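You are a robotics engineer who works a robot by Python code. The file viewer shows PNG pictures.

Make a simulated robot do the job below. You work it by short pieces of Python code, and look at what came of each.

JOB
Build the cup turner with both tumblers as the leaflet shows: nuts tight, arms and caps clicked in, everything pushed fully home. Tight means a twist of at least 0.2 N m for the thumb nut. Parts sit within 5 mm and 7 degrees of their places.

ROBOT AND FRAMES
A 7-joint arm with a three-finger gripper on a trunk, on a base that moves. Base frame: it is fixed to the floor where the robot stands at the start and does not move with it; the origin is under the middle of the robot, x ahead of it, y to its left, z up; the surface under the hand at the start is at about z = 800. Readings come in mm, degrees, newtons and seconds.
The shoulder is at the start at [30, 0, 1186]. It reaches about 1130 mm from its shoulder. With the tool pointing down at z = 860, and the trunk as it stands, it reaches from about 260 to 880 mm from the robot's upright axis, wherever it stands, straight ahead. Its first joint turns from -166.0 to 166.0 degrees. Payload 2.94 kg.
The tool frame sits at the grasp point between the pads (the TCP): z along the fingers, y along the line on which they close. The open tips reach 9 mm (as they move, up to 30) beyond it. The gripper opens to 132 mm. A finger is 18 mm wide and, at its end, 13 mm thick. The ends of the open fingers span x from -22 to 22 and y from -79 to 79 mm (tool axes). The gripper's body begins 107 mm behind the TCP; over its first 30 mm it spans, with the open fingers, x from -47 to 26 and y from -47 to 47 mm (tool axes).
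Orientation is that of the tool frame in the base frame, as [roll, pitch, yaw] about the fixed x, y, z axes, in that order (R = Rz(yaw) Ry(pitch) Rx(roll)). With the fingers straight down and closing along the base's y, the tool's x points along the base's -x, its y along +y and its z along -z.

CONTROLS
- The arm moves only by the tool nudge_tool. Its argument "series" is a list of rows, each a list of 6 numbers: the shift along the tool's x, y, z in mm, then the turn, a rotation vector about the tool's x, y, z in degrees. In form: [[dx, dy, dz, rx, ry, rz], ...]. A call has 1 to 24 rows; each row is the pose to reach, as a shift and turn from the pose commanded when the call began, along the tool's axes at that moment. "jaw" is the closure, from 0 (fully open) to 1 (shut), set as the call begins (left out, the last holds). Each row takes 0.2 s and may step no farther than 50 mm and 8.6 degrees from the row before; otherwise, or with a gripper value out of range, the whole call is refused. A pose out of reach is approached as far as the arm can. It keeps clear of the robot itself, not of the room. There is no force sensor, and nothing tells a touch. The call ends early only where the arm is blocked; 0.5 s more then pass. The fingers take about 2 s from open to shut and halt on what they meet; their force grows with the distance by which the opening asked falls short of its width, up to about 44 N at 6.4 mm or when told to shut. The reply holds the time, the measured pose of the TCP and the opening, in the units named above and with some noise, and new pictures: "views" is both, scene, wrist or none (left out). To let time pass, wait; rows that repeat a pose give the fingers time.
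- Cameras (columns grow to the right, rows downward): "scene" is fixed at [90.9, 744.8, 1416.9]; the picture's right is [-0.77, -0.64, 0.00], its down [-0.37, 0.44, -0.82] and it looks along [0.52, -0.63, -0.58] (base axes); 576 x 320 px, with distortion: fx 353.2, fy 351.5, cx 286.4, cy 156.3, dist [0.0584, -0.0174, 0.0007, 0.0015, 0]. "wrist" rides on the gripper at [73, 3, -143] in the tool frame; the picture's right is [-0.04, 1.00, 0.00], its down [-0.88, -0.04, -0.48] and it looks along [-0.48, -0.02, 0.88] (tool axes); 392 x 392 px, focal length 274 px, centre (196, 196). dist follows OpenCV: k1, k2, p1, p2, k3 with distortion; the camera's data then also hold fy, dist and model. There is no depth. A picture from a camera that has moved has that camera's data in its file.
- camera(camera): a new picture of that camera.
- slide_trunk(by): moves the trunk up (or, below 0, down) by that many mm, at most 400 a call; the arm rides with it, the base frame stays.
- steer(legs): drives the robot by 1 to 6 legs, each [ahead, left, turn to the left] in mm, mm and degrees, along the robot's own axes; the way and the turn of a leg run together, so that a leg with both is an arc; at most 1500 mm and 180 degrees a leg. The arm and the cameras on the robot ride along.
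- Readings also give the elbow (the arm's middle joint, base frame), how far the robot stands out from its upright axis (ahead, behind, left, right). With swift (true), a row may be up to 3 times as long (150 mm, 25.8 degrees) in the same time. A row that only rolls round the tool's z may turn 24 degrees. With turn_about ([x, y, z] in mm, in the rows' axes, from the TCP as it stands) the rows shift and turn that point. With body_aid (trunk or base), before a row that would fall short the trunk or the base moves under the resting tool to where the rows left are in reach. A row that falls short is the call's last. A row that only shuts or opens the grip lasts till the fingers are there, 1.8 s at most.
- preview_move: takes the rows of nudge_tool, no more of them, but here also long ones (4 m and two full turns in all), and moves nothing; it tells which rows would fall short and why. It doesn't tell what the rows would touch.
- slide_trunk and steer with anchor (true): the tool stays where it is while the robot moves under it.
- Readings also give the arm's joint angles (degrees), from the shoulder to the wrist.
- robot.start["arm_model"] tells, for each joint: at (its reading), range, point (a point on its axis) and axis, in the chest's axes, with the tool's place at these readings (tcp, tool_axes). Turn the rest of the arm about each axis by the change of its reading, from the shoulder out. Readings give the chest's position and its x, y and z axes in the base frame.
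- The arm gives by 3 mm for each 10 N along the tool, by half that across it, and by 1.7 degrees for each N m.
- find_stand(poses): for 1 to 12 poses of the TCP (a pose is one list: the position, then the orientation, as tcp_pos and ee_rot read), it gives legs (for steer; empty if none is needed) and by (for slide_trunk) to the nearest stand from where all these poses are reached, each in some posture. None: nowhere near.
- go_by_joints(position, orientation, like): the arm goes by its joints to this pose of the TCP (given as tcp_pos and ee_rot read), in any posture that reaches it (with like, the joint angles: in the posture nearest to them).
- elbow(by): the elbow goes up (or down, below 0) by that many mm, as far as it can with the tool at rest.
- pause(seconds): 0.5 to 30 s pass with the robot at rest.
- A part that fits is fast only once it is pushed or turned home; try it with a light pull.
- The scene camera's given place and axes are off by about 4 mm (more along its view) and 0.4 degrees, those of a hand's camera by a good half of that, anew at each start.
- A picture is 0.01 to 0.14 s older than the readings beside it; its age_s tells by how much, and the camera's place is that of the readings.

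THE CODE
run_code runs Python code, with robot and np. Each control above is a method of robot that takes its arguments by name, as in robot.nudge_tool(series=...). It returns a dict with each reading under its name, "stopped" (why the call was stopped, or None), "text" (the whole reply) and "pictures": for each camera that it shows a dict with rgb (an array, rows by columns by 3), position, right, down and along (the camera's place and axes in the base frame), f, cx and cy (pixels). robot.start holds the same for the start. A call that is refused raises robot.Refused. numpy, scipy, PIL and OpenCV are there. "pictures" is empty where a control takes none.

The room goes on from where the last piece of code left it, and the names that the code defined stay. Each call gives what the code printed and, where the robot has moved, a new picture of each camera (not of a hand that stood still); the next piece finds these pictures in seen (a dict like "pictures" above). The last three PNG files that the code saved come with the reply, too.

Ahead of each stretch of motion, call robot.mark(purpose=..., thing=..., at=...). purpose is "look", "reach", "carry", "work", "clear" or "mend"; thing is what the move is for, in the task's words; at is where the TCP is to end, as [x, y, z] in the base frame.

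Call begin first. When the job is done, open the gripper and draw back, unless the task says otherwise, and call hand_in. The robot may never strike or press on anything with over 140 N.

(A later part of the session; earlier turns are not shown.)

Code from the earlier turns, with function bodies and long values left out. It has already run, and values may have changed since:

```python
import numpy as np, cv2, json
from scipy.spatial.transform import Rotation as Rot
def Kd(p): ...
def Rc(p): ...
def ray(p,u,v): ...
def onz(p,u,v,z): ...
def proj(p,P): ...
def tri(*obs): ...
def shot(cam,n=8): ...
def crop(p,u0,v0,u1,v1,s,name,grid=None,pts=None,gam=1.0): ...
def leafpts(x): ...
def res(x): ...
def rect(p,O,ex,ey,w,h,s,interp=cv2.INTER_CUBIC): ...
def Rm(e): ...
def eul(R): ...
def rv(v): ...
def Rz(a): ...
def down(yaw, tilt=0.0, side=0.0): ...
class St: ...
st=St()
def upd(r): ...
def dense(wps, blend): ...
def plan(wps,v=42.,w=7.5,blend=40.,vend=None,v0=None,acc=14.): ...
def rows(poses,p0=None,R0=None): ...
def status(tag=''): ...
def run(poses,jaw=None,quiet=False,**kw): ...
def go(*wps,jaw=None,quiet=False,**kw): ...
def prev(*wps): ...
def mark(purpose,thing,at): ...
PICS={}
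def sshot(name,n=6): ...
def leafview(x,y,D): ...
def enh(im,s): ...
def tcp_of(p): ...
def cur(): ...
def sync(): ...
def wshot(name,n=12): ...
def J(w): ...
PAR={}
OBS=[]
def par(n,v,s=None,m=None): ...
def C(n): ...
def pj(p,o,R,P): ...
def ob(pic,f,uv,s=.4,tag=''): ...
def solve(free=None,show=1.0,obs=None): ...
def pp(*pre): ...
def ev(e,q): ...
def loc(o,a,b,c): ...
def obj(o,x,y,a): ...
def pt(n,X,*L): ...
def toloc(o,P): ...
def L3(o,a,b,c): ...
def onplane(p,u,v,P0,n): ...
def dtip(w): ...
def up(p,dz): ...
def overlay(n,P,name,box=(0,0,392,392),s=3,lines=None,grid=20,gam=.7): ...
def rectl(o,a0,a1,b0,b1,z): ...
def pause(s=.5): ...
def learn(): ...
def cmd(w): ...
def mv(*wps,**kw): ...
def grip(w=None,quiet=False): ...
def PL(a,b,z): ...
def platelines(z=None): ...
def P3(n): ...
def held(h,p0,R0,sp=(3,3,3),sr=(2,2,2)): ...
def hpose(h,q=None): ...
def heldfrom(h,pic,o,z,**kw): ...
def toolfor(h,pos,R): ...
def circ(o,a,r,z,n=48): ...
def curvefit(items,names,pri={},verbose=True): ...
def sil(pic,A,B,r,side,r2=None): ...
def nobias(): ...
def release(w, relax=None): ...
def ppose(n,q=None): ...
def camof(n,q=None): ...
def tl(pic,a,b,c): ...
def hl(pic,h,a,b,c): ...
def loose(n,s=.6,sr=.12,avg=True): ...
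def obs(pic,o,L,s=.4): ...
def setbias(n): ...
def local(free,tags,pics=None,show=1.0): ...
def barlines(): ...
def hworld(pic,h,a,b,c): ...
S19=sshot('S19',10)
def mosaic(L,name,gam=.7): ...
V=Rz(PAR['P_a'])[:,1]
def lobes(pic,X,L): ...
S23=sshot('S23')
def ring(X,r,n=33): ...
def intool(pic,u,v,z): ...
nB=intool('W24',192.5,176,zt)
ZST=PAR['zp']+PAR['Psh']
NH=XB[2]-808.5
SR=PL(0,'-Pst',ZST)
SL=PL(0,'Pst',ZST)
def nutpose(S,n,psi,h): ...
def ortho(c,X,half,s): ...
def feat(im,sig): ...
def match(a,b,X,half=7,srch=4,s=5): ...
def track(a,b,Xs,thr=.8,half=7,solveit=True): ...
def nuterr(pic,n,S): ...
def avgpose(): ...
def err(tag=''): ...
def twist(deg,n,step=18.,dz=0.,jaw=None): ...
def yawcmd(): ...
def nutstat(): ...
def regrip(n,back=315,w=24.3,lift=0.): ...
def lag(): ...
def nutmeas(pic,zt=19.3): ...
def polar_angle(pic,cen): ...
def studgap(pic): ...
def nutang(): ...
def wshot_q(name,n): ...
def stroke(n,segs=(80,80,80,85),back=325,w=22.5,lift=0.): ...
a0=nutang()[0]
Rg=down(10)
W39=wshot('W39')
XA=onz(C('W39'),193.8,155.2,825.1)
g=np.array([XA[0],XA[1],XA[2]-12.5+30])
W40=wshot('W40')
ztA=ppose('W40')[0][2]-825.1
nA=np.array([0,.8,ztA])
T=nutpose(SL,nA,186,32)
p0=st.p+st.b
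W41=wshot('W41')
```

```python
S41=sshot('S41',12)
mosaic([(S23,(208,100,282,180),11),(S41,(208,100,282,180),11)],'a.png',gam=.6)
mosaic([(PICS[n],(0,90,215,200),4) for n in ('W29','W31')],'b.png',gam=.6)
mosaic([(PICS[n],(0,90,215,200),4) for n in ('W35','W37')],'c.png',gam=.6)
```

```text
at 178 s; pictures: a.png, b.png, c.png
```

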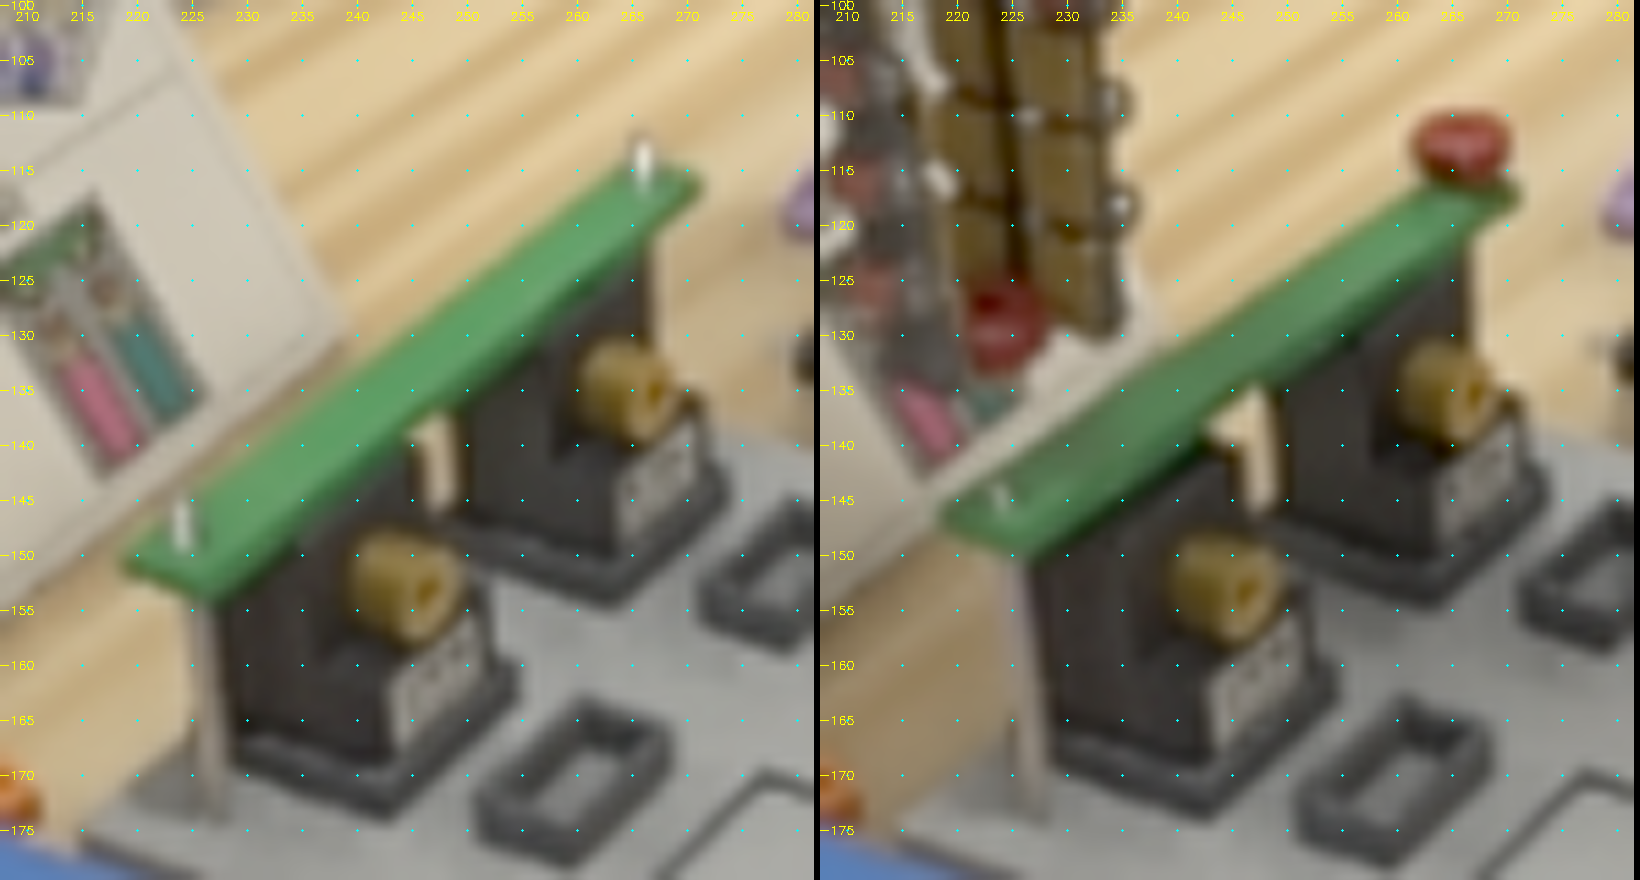

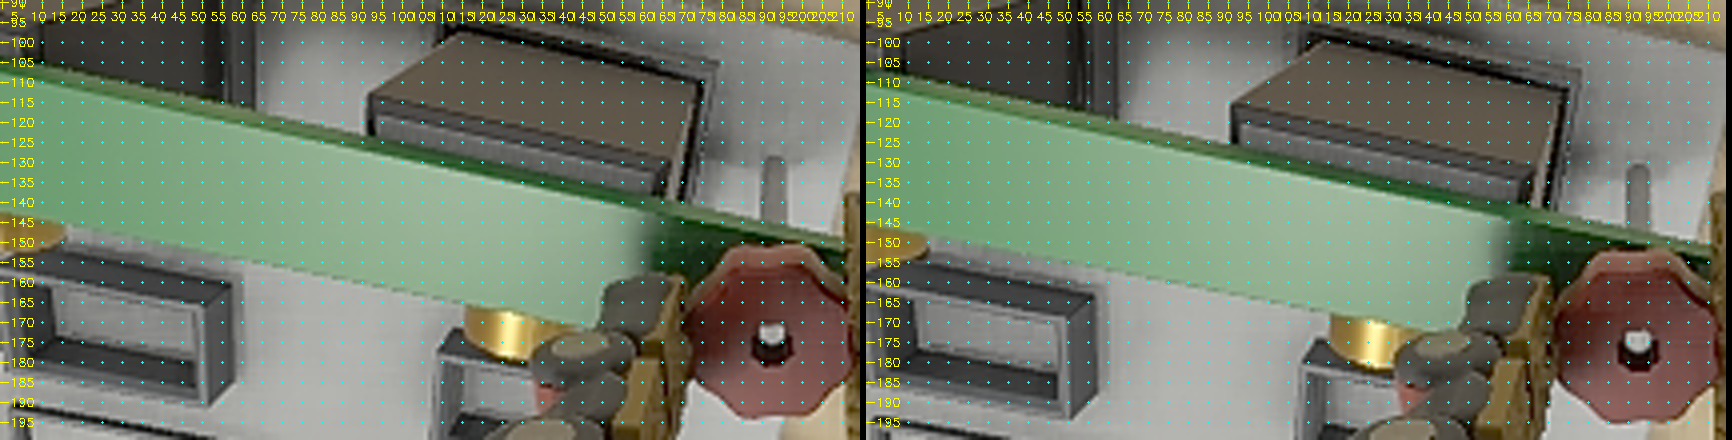

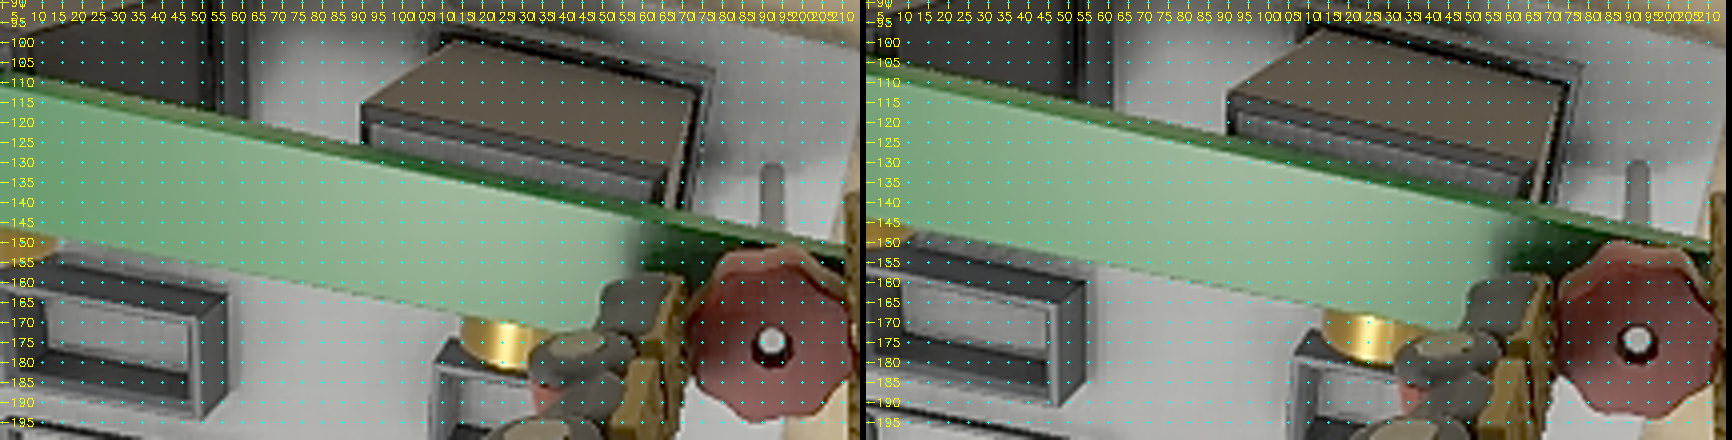

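```python
obs('W41','P',[(0,'Pst','zp+Psh',190.3,151.2),(0,'Pst','zp',191.3,122),('Sa1','Pl+Sw','zp+Sh',205.7,102),('Sa1','Pl-Sw','zp+Sh',265.3,94.8),('Ta1','-Pl+Tw','zp+Th',295,195.3)])
local(['W41'],['P '],['W41']); setbias('W41')
nA=intool('W41',192.4,179.9,ztA); print(nA)
T=nutpose(SL,nA,186,3); mv((up(T[0],12),T[1]),T,v=6,acc=2,v0=3,vend=2,blend=3,quiet=True); pause(); err()
W42=wshot('W42'); loose('W42')
Xs=[PL(0,'Pst','zp'),PL('Sa1','Pl+Sw','zp+Sh'),onz(C('W41'),277.5,111.5,895.5),onz(C('W41'),215,118.5,895.5),PL('Ta1','-Pl+Tw','zp+Th'),PL('Ba0','-Pl-Bw','zp+Bh'),onz(C('W41'),160,59,822),onz(C('W41'),172.5,93,822)]
track('W41','W42',Xs); setbias('W42'); e=nuterr('W42',nA,SL)
```

```text
rms 0.3475917235759915
bias [ 0.6 -1.8  2.6] [-0.19, -0.22, -0.03]
[-1.9  0.6 17.8]
 at [695.9 270.6 956.3] defl(u,v,z) [0.7, 1.0, -0.7] rot [0.08, 0.25, -0.02] open 27.0 J7 -164.3
W42 settled [696.8 271.  955.8] err [ 2.1 -0.3  1.4] [-0.11, 0.06, 0.03]
scores [0.94, 0.93, 0.95, 0.81, 0.95, 0.86, 0.97, 0.82]
  res W42 trk [220.3 125.9] [0.9 5.2]
rms 4.462437840034687
bias [ 1.8 -1.5  2.8] [-0.04, -0.08, -0.08]
nut bottom - stud tip [1.03, 0.46, 3.14]
at 181 s; pictures: scene, wrist
```

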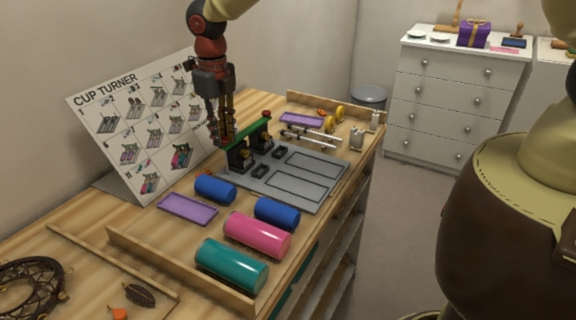

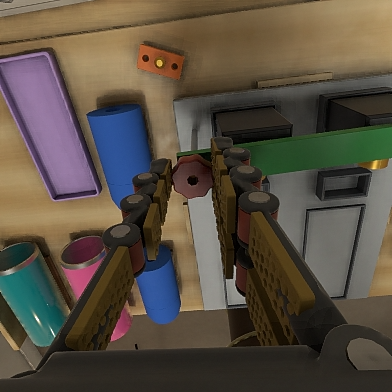

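```python
def track(a,b,Xs,thr=.8,half=7):
    OBS[:]=[o for o in OBS if not(o[0]==b and o[4]=='trk')]; L=[]
    for X in Xs:
        uv,sc=match(a,b,X,half)
        if sc>thr: L.append((np.array(X),uv,uv-proj(C(b),X)[0]))
    med=np.median([l[2] for l in L],0); L2=[l for l in L if np.linalg.norm(l[2]-med)<1.5]
    print('patches',len(L2),'of',len(Xs))
    for X,uv,d in L2: ob(b,(lambda q,X=X:X),uv,.3,'trk')
    local([b+'.'],['trk','P '],[b],show=.8)
track('W41','W42',Xs); setbias('W42'); e=nuterr('W42',nA,SL)
c0=st.p-[e[0],e[1],0]
run([(up(c0,-.5),st.R),(up(c0,-2.5),st.R),(up(c0,-5),st.R),(up(c0,-7.5),st.R)],quiet=True); pause(); p,R=err(); print('nut bottom rel. stud tip',p[2]-nA[2]-NH-ZST)
W43=wshot('W43'); S43=sshot('S43',10)
mosaic([(S41,(208,100,282,180),9),(S43,(208,100,282,180),9)],'a.png',gam=.6)
```

```text
patches 7 of 8
rms 0.4838764189284138
bias [ 2.  -1.2  2.6] [-0.11, -0.0, -0.08]
nut bottom - stud tip [1.24, 0.69, 3.0]
 at [694.3 269.  953.3] defl(u,v,z) [-1.2, -0.2, 3.8] rot [0.19, -0.08, 0.1] open 27.0 J7 -164.4
nut bottom rel. stud tip -0.7194636760523281
W43 settled [694.9 270.2 954.1] err [ 1.4 -0.4  7.2] [0.06, -0.08, -0.04]
at 183 s; pictures: scene, wrist, a.png
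```

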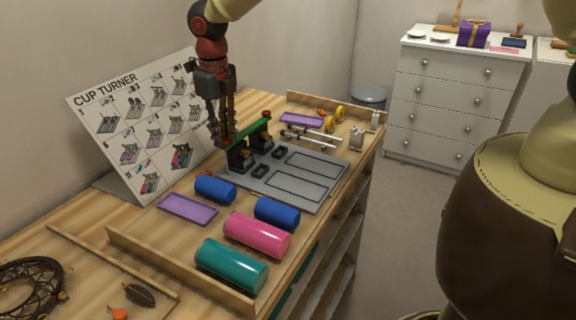

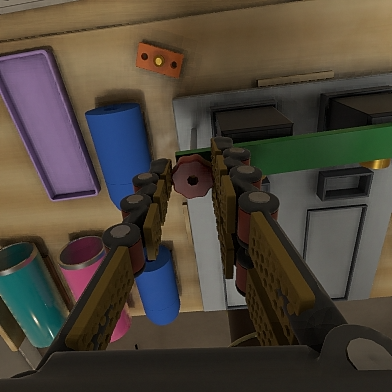

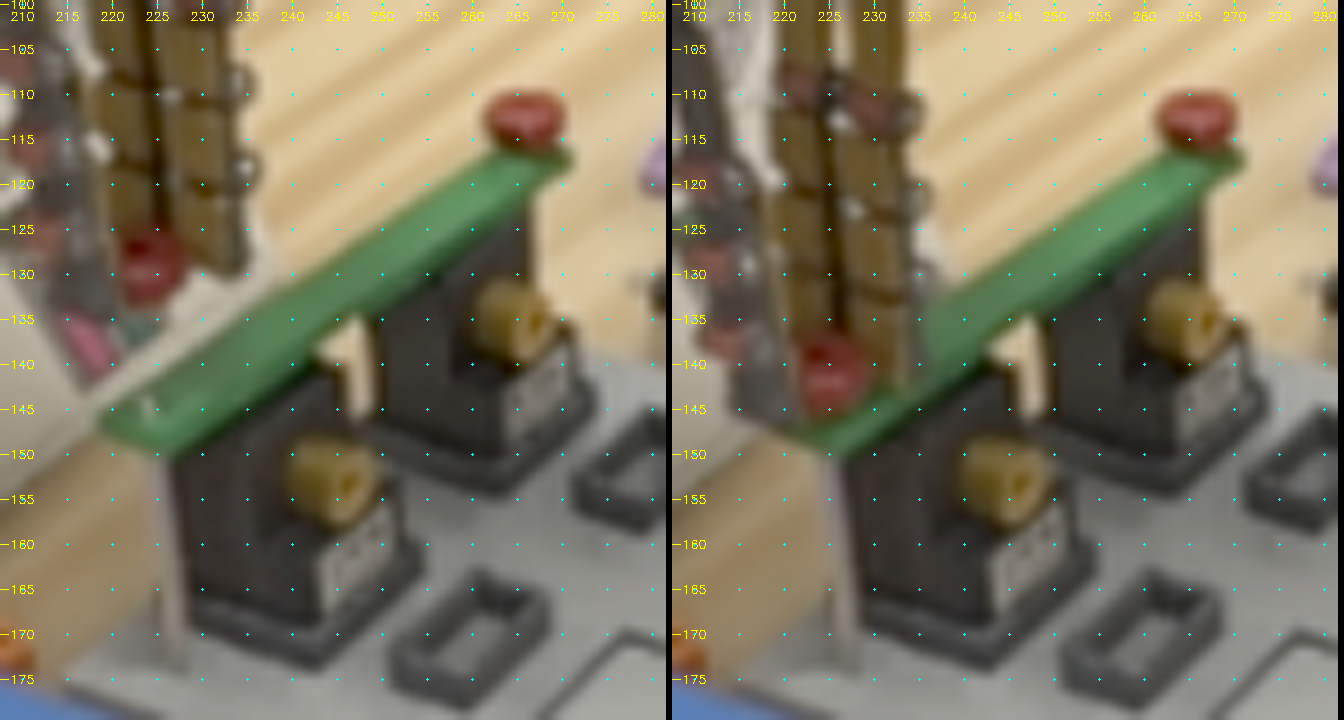

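```python
loose('W43'); track('W41','W43',Xs); e=nuterr('W43',nA,SL)
mosaic([(W41,(165,135,220,205),11),(W43,(165,135,220,205),11)],'b.png',gam=.5)
```

```text
patches 7 of 8
rms 0.5632171987094735
nut bottom - stud tip [-0.49, -0.32, 0.35]
at 183 s; pictures: b.png
```

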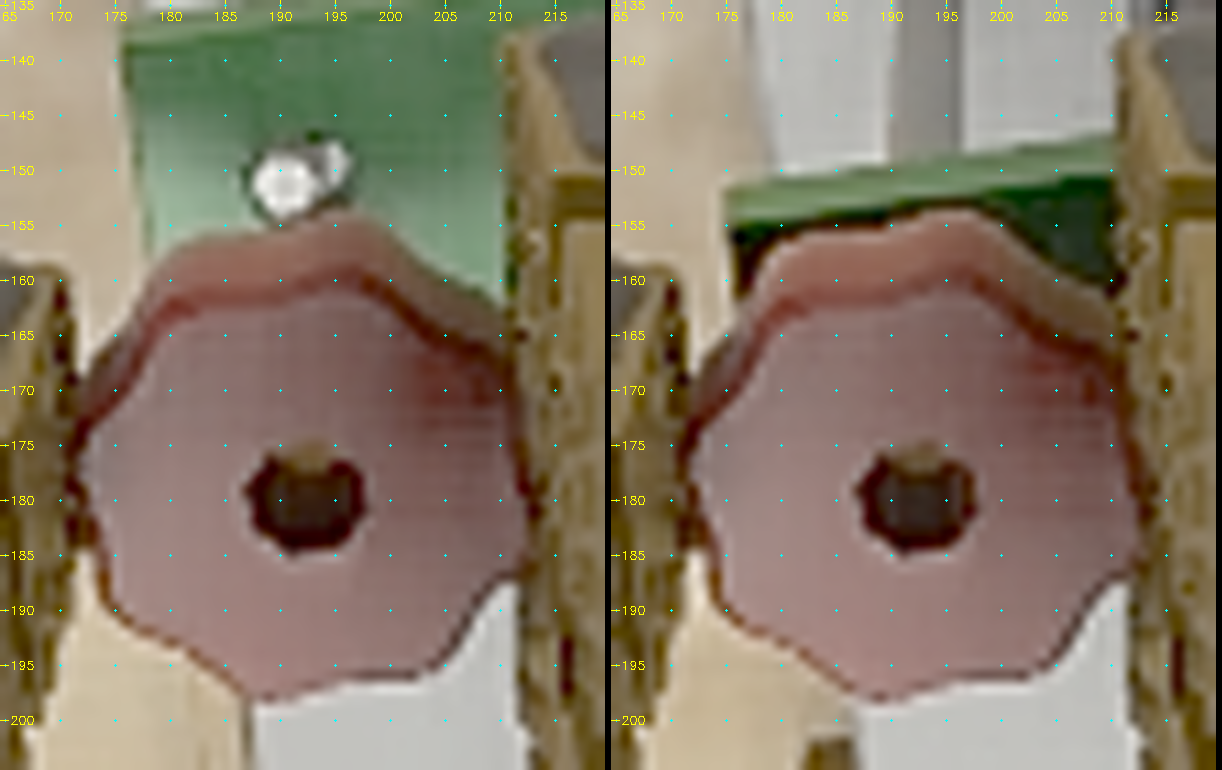

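```python
mark('mend','thumb nut',nutpose(SR,nB,-160,-14)[0])
go((st.p+[.4,.3,3.3],st.R),v=4,v0=4,vend=4,quiet=True)
grip(40,True); pause()
W44=wshot('W44'); loose('W44'); track('W41','W44',Xs)
mosaic([(W43,(160,135,225,205),11),(W44,(160,135,225,205),11)],'b.png',gam=.5)
print(proj(C('W44'),[up(SL,NH-1),up(SL,NH+.3)]))
```

```text
W44 settled [695.8 269.4 952.8] err [ 1.9 -1.5  2.6] [-0.12, 0.13, 0.1]
patches 7 of 8
rms 0.4515853612737884
[[191.5 179.7]
 [191.5 180.6]]
at 185 s; pictures: scene, wrist, b.png
```

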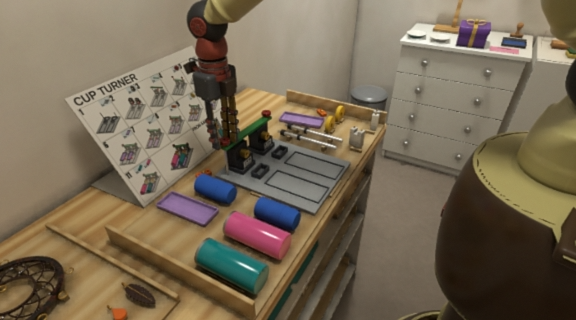

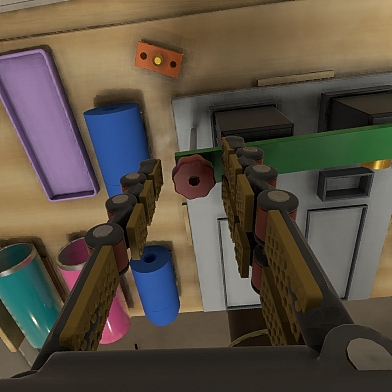

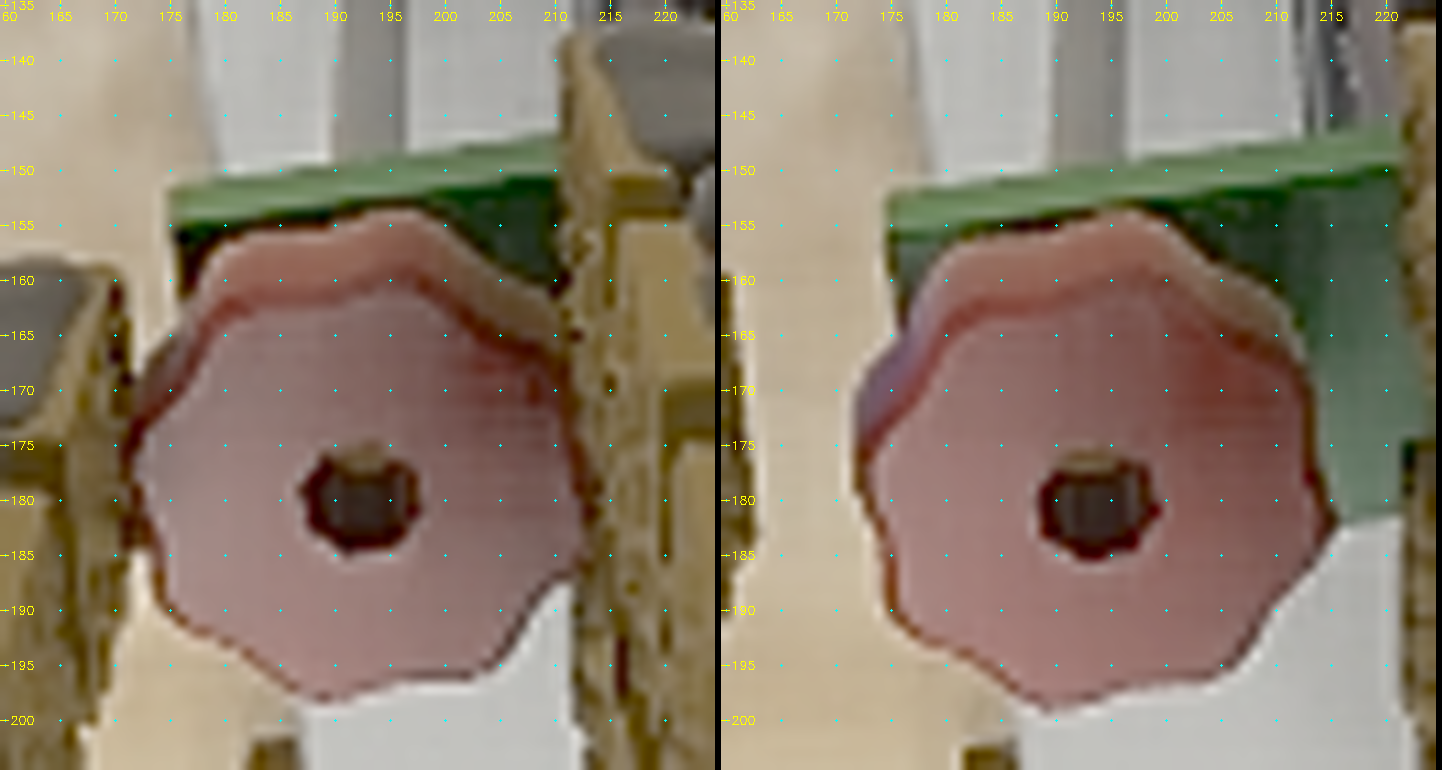

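```python
nobias(); p0=st.p.copy()
nC=np.array([0,.6,19.3]); gR=np.array([SR[0],SR[1],941.]); RgR=down(-160); gR=gR-RgR@np.array([0,.6,0])
wps=[(up(p0,36),down(180)),((p0+gR)/2*[1,1,0]+[0,0,995]+50*V,down(70)),((p0+gR)/2*[1,1,0]+[0,0,995]-50*V,down(-50)),(up(gR,42),down(-155)),(up(gR,22),RgR)]
P=plan(wps,v=25,w=21,blend=[15,20,20,10],acc=7,vend=3,v0=6); print(len(P))
def rows(poses,p0=None,R0=None):
    p0=st.p if p0 is None else p0; R0=st.R if R0 is None else R0; out=[]; last=np.zeros(3)
    for p,R in poses:
        v_=Rot.from_matrix(R0.T@R).as_rotvec(degrees=True); a=np.linalg.norm(v_)
        if a>1e-6:
            alt=v_*(a-360)/a
            if np.linalg.norm(alt-last)<np.linalg.norm(v_-last): v_=alt
        last=v_; out.append([round(float(x),3) for x in np.r_[R0.T@(p-p0),v_]])
    return out
print(robot.preview_move(series=rows(P[:24]))['text'])
run(P,swift=True); pause()
W45=wshot('W45'); loose('W45')
Xr=[PL(0,'-Pst','zp'),PL('Sa1','-Pl-Sw','zp+Sh'),PL('Sa1','-Pl+Sw','zp+Sh'),PL('Ta1','-Pl+Tw','zp+Th'),PL('Ba0','Pl+Bw','zp+Bh'),PL('Ba0','Pl-Bw','zp+Bh'),PL('Ta1','Pl-Tw','zp+Th'),PL('Ta1','Pl+Tw','zp+Th'),PL('Pb','-Pw','zp')]
overlay('W45',[up(SR,2)],'a.png',(110,90,290,230),6,platelines(),10,.7)
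```

```text
21
every row is in reach
 t 189.6 tcp [729.7  69.9 965.6] err [ 0.5 -3.   2.6] rot err [-0.1, 0.28, 0.1] open 39.7 J [-5.6, 35.2, 22.8, 68.7, 0.0, 53.1, 165.6] 
W45 settled [729.5  70.8 965.2] err [ 0.3 -2.1  2.2] [-0.19, 0.18, 0.17]
at 190 s; pictures: scene, wrist, a.png
```

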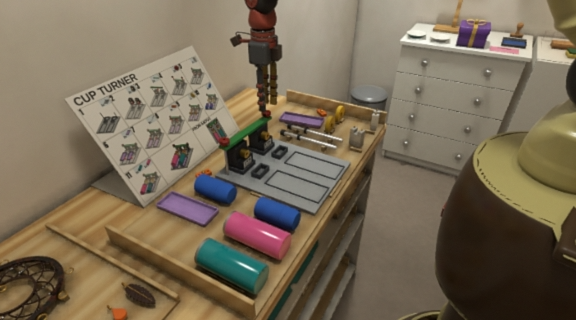

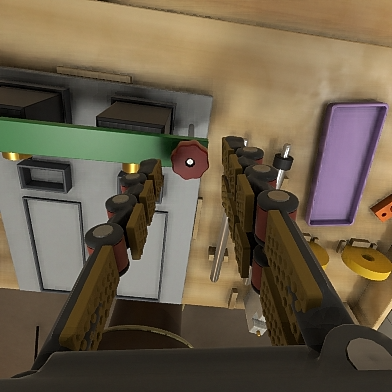

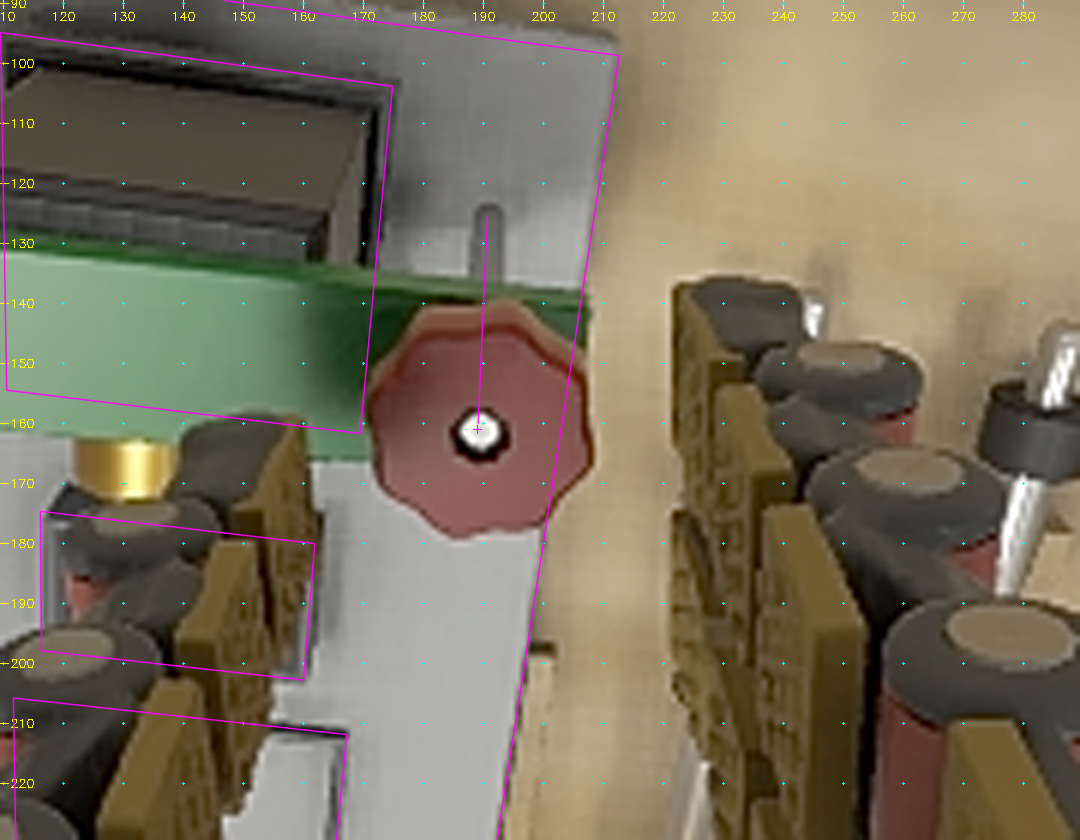

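```python
obs('W45','P',[(0,'-Pst','zp+Psh',189.5,161.2)],.3); local(['W45.'],['P '],['W45']); setbias('W45')
mv((up(gR,10),RgR),(gR,RgR),v=6,acc=3,v0=3,vend=2,blend=3,quiet=True)
grip(None,True); a0=nutang(); print(a0); nutstat()
twist(-60,nC,step=10,dz=-.15); print(nutang(),lag())
S46=sshot('S46',8)
mosaic([(S23,(208,100,282,180),7),(S41,(208,100,282,180),7),(S46,(208,100,282,180),7)],'a.png',gam=.6)
```

```text
rms 0.3061921663256428
bias [ 0.8 -2.   2. ] [-0.11, 0.17, 0.19]
(-4.4, 3.1)
 at [729.3  72.2 941.3] defl(u,v,z) [-0.1, -0.7, 0.3] rot [0.05, -0.2, -0.43] open 26.7 J7 166.1
   yaw cmd -160.2 J7-(phi-psi) 0.11 height -0.48
(-3.7, 3.4) 0.7144041870250248
at 194 s; pictures: scene, wrist, a.png
```

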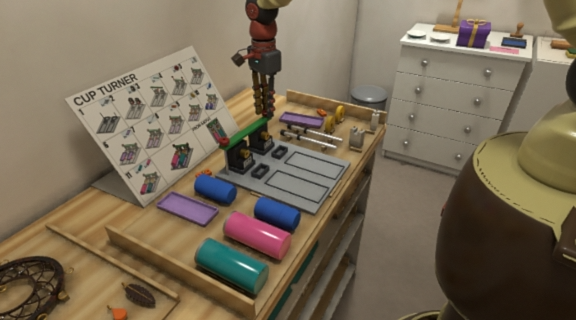

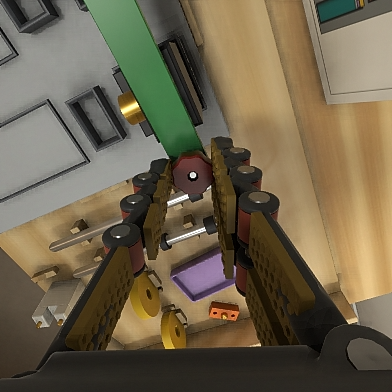

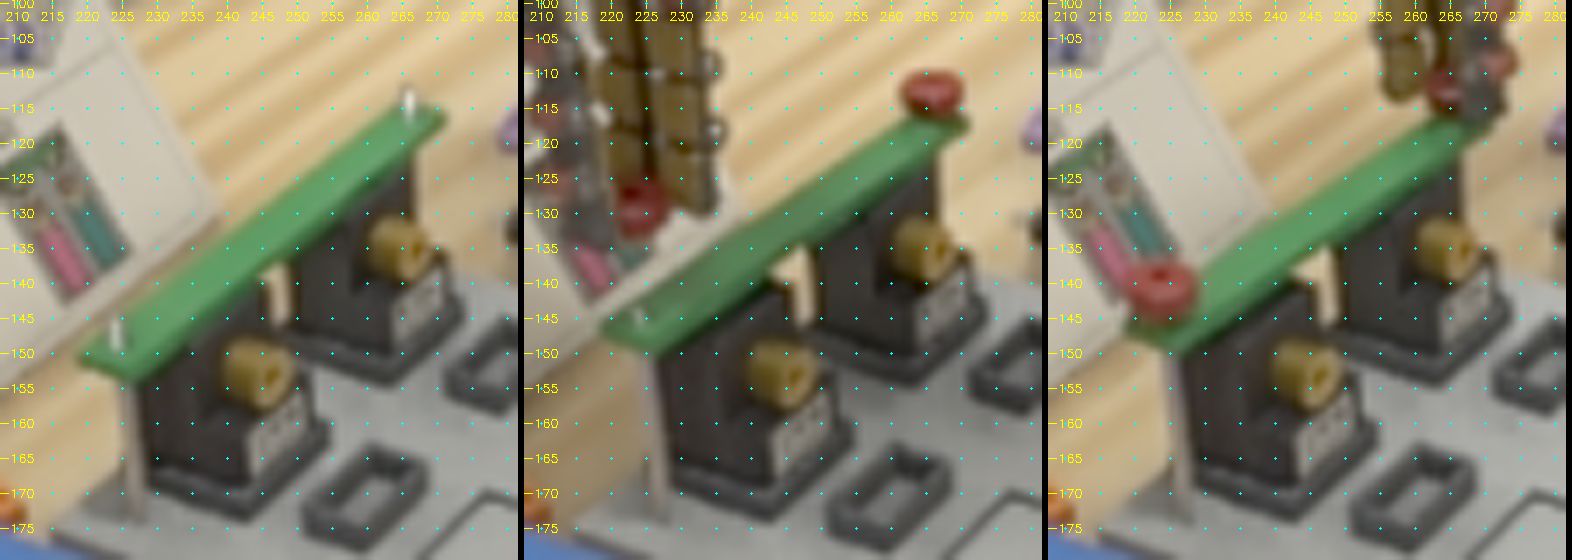

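```python
twist(-270,nC,step=15,dz=-.75); pause(); print(nutang(),lag()); nutstat()
S47=sshot('S47',8)
mosaic([(S23,(208,100,282,180),7),(S46,(208,100,282,180),7),(S47,(208,100,282,180),7)],'a.png',gam=.6)
```

```text
(-3.7, 3.4) -0.18595830855934992
 at [728.9  72.4 942.2] defl(u,v,z) [-0.7, -0.4, 0.3] rot [0.18, -0.23, -0.1] open 26.7 J7 -164.2
   yaw cmd 169.8 J7-(phi-psi) -0.19 height 0.43
at 199 s; pictures: scene, wrist, a.png
```

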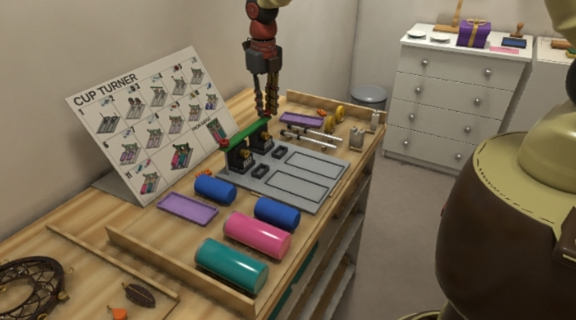

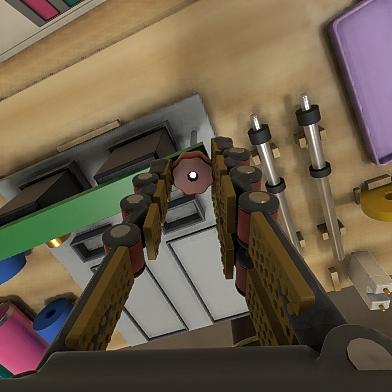

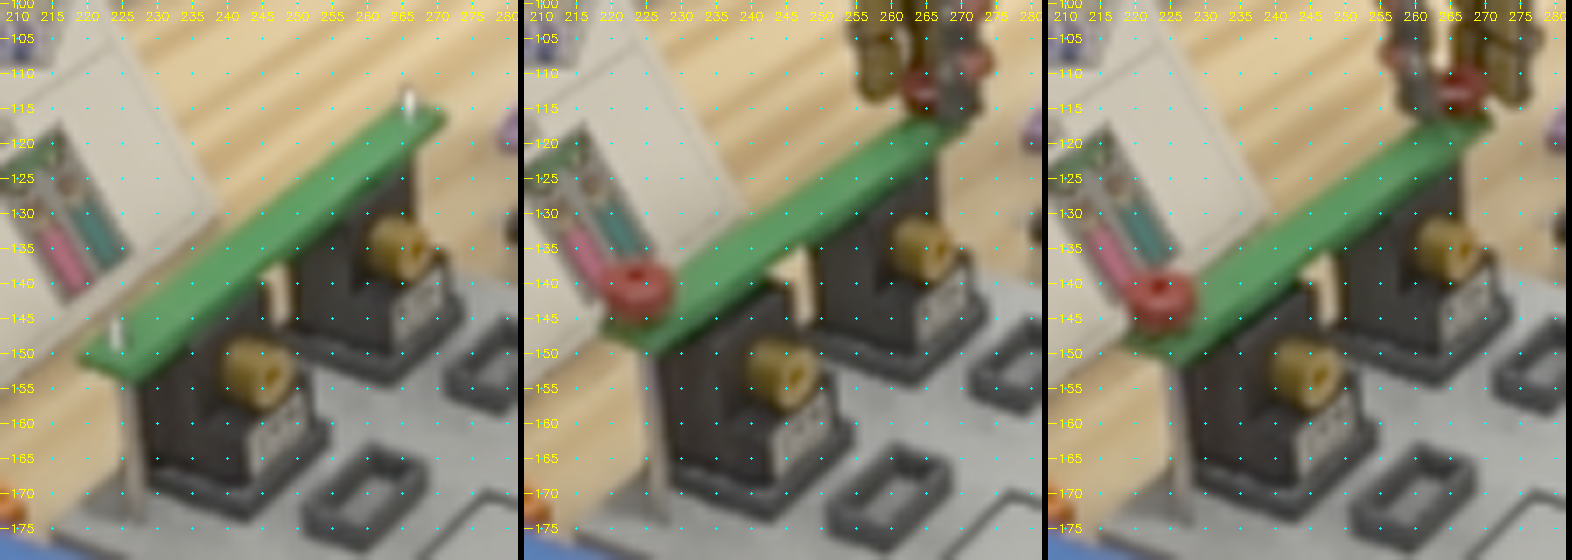

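```python
grip(37,True); twist(100,nC,step=23); grip(None,True); twist(-100,nC,step=18,dz=-.3); grip(40,True)
S48=sshot('S48',8)
mosaic([(S23,(208,130,250,170),10),(S19,(208,130,250,170),10),(S47,(208,130,250,170),10),(S48,(208,130,250,170),10)],'a.png',gam=.6)
```

```text
at 205 s; pictures: scene, wrist, a.png
```

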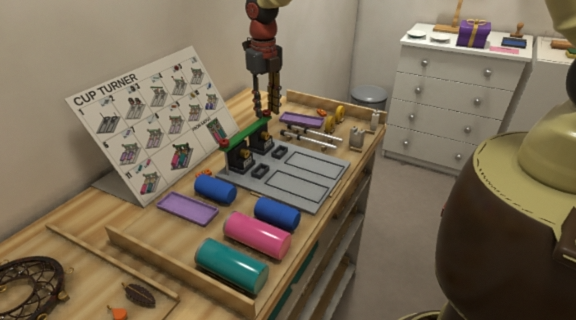

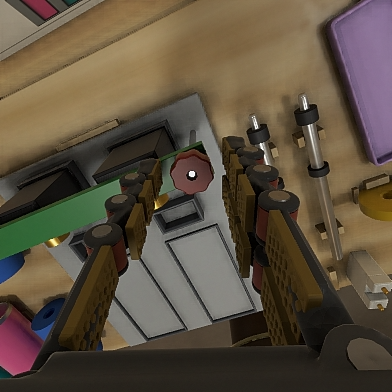

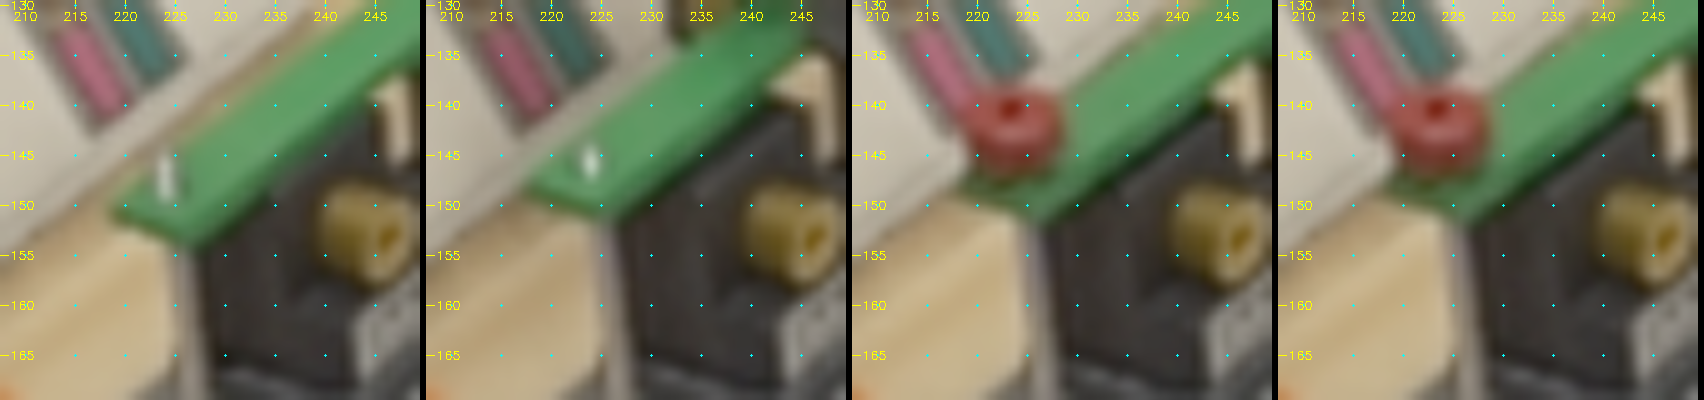

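```python
Rb=down(186); b0=30; zbar=905.9+8*(b0+76)/176
tb=PL(0,b0,zbar+29.2)
mark('mend','green clamp bar',tb)
p0=st.p+st.b
mv((up(p0,28),down(172)),(up(tb,30)-25*V,Rb),(up(tb,7),Rb),v=20,acc=5,v0=5,vend=2,blend=[14,20],quiet=True)
grip(None,True); err()
W49=wshot('W49'); loose('W49')
overlay('W49',None,'a.png',(0,60,392,260),4,platelines(),20,.7)
```

```text
at [705.5 199.9 946.5] defl(u,v,z) [-0.5, 0.1, -0.5] rot [-0.01, -0.22, -0.24] open 0.2 J7 -169.3
W49 settled [706.1 201.  946.1] err [ 0.8 -1.   1.2] [-0.16, 0.03, 0.01]
at 209 s; pictures: scene, wrist, a.png
```

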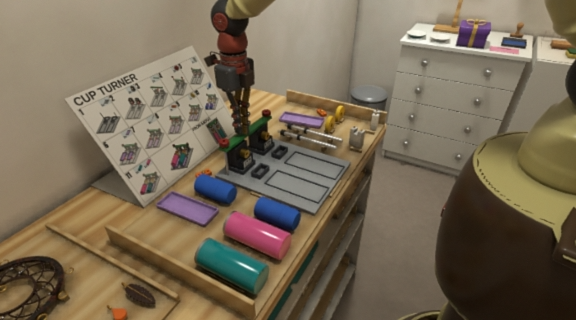

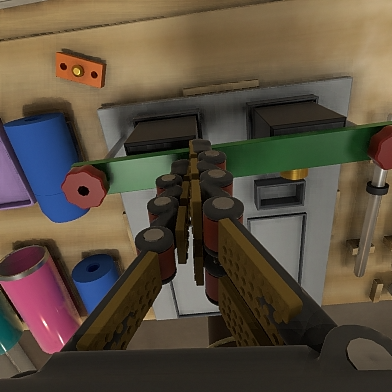

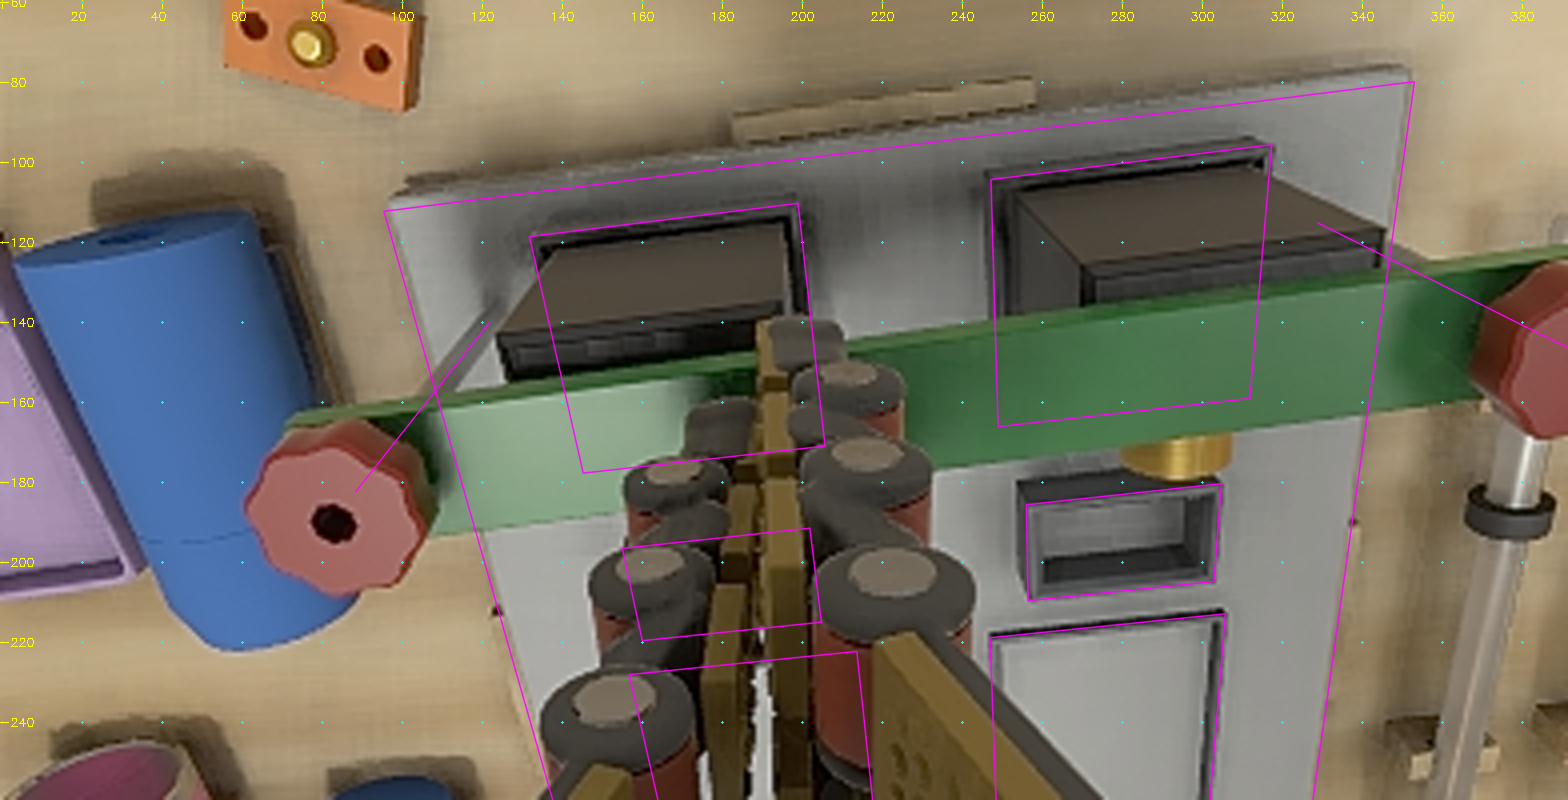

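```python
c0=st.p.copy()
run([(up(c0,-3),st.R),(up(c0,-6),st.R),(up(c0,-7.5),st.R),(up(c0,-8.2),st.R)]+[(up(c0,-8.2)+V*s,st.R) for s in (.6,1.2,1.8,2.4,3.)],quiet=True); pause(); err()
S50=sshot('S50',8); W50=wshot('W50')
mosaic([(S23,(208,130,250,170),10),(S48,(208,130,250,170),10),(S50,(208,130,250,170),10)],'a.png',gam=.6)
mosaic([(W49,(50,130,150,220),8),(W50,(45,130,145,220),8)],'b.png',gam=.6)
```

```text
at [704.4 203.6 939.5] defl(u,v,z) [-1.0, 0.8, 0.8] rot [0.03, -0.22, -0.31] open 0.2 J7 -169.0
W50 settled [705.  204.8 940.1] err [ 0.3 -0.2  3.4] [-0.07, -0.08, -0.03]
at 212 s; pictures: scene, wrist, a.png, b.png
```

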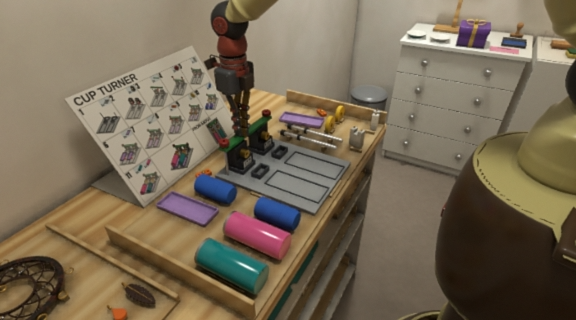

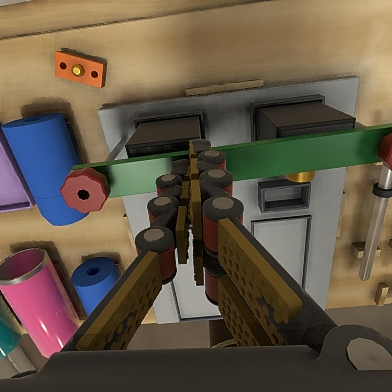

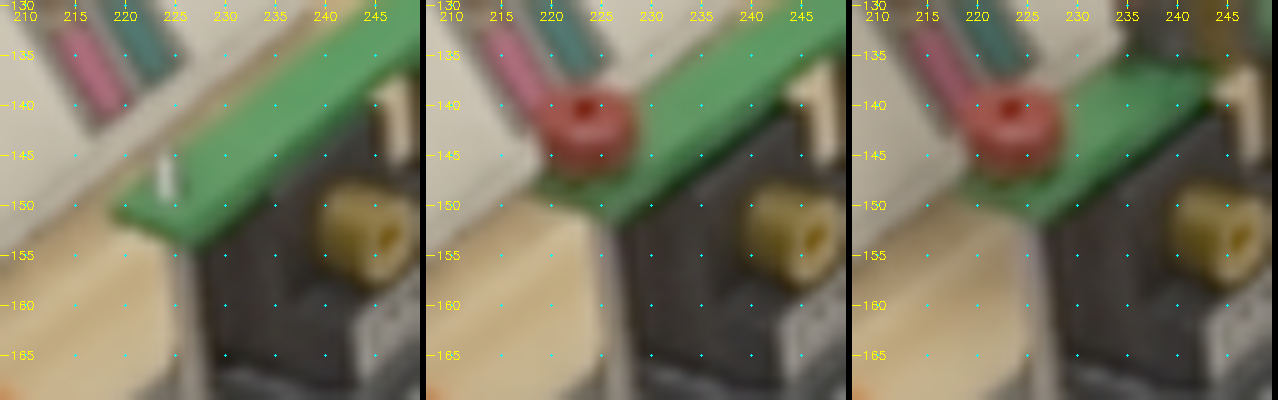

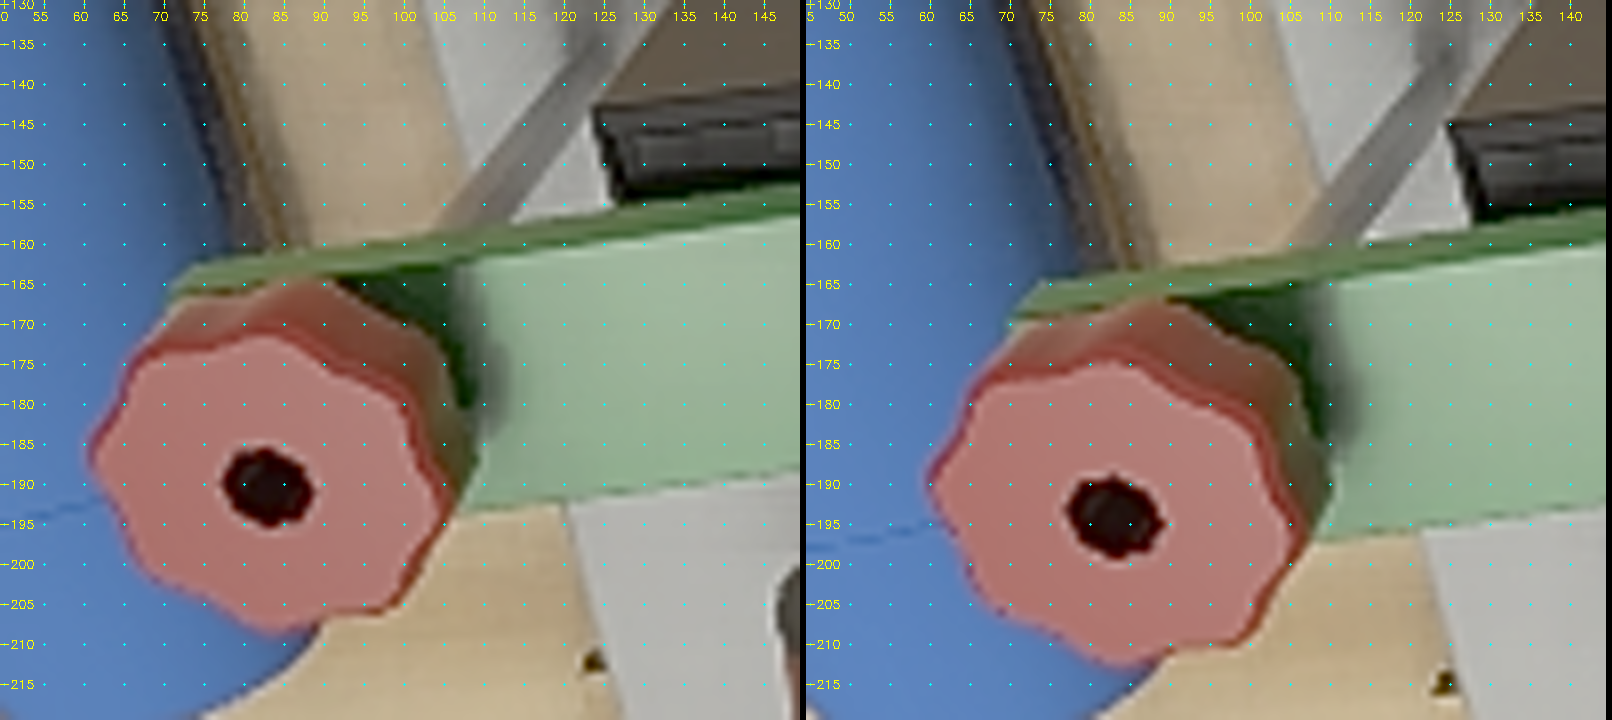

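```python
loose('W50')
Xl=[PL('Sa1','Pl+Sw','zp+Sh'),onz(C('W41'),277.5,111.5,895.5),onz(C('W41'),215,118.5,895.5),PL('Ta1','-Pl+Tw','zp+Th'),PL('Ta1','-Pl-Tw','zp+Th'),PL('Ba0','-Pl-Bw','zp+Bh'),PL('Ba0','-Pl+Bw','zp+Bh'),onz(C('W41'),160,59,822),onz(C('W41'),172.5,93,822),PL('Sa1','-Pl+Sw','zp+Sh'),PL('Sa1','-Pl-Sw','zp+Sh')]
for n in ('W49','W50'): track('W41',n,Xl)
for n,uv,uv2 in [('W49',(74,162.3),(70.5,166.8)),('W50',(74,165),(70.3,169.7))]:
    print(n,ppose(n)[0],'bottom',toloc('P',onz(C(n),*uv,906.1)),'top',toloc('P',onz(C(n),*uv2,913.5)))
print('W41',toloc('P',onz(C('W41'),175.6,138.6,918.3)),'W44',toloc('P',onz(C('W44'),174.4,155.7,918.3)))
print('W25',toloc('P',onz(C('W25'),200,128.3,905.9)))
for n,uv in [('W49',(83,190.3)),('W50',(83.2,194))]: print('nut',toloc('P',onz(C(n),*uv,913.5+16)))
overlay('W50',None,'a.png',(45,120,225,220),8,[np.array([PL(a,b,913.5+(b-100)*.045) for a,b in [(12,20),(12,111.4),(-12,111.4),(-12,20)]]),np.array([PL(a,b,906.1+(b-111)*.045) for a,b in [(12,20),(12,111.4)]]),np.array([PL(0,100,z) for z in (823,930)])],10,.6)
```

```text
patches 5 of 11
rms 0.8330010506073754
patches 5 of 11
rms 0.9285293375769843
W49 [706.  199.9 946.7] bottom [ 11.1 111.3 906.1] top [ 10.7 110.9 913.5]
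W50 [704.9 202.6 939.8] bottom [ 11.  111.3 906.1] top [ 10.7 110.9 913.5]
W41 [ 11.  110.  918.3] W44 [ 10.9 110.2 918.3]
W25 [  10.8 -112.3  905.9]
nut [ -0.4  99.9 929.5]
nut [ -0.3 100.  929.5]
at 212 s; pictures: a.png
```

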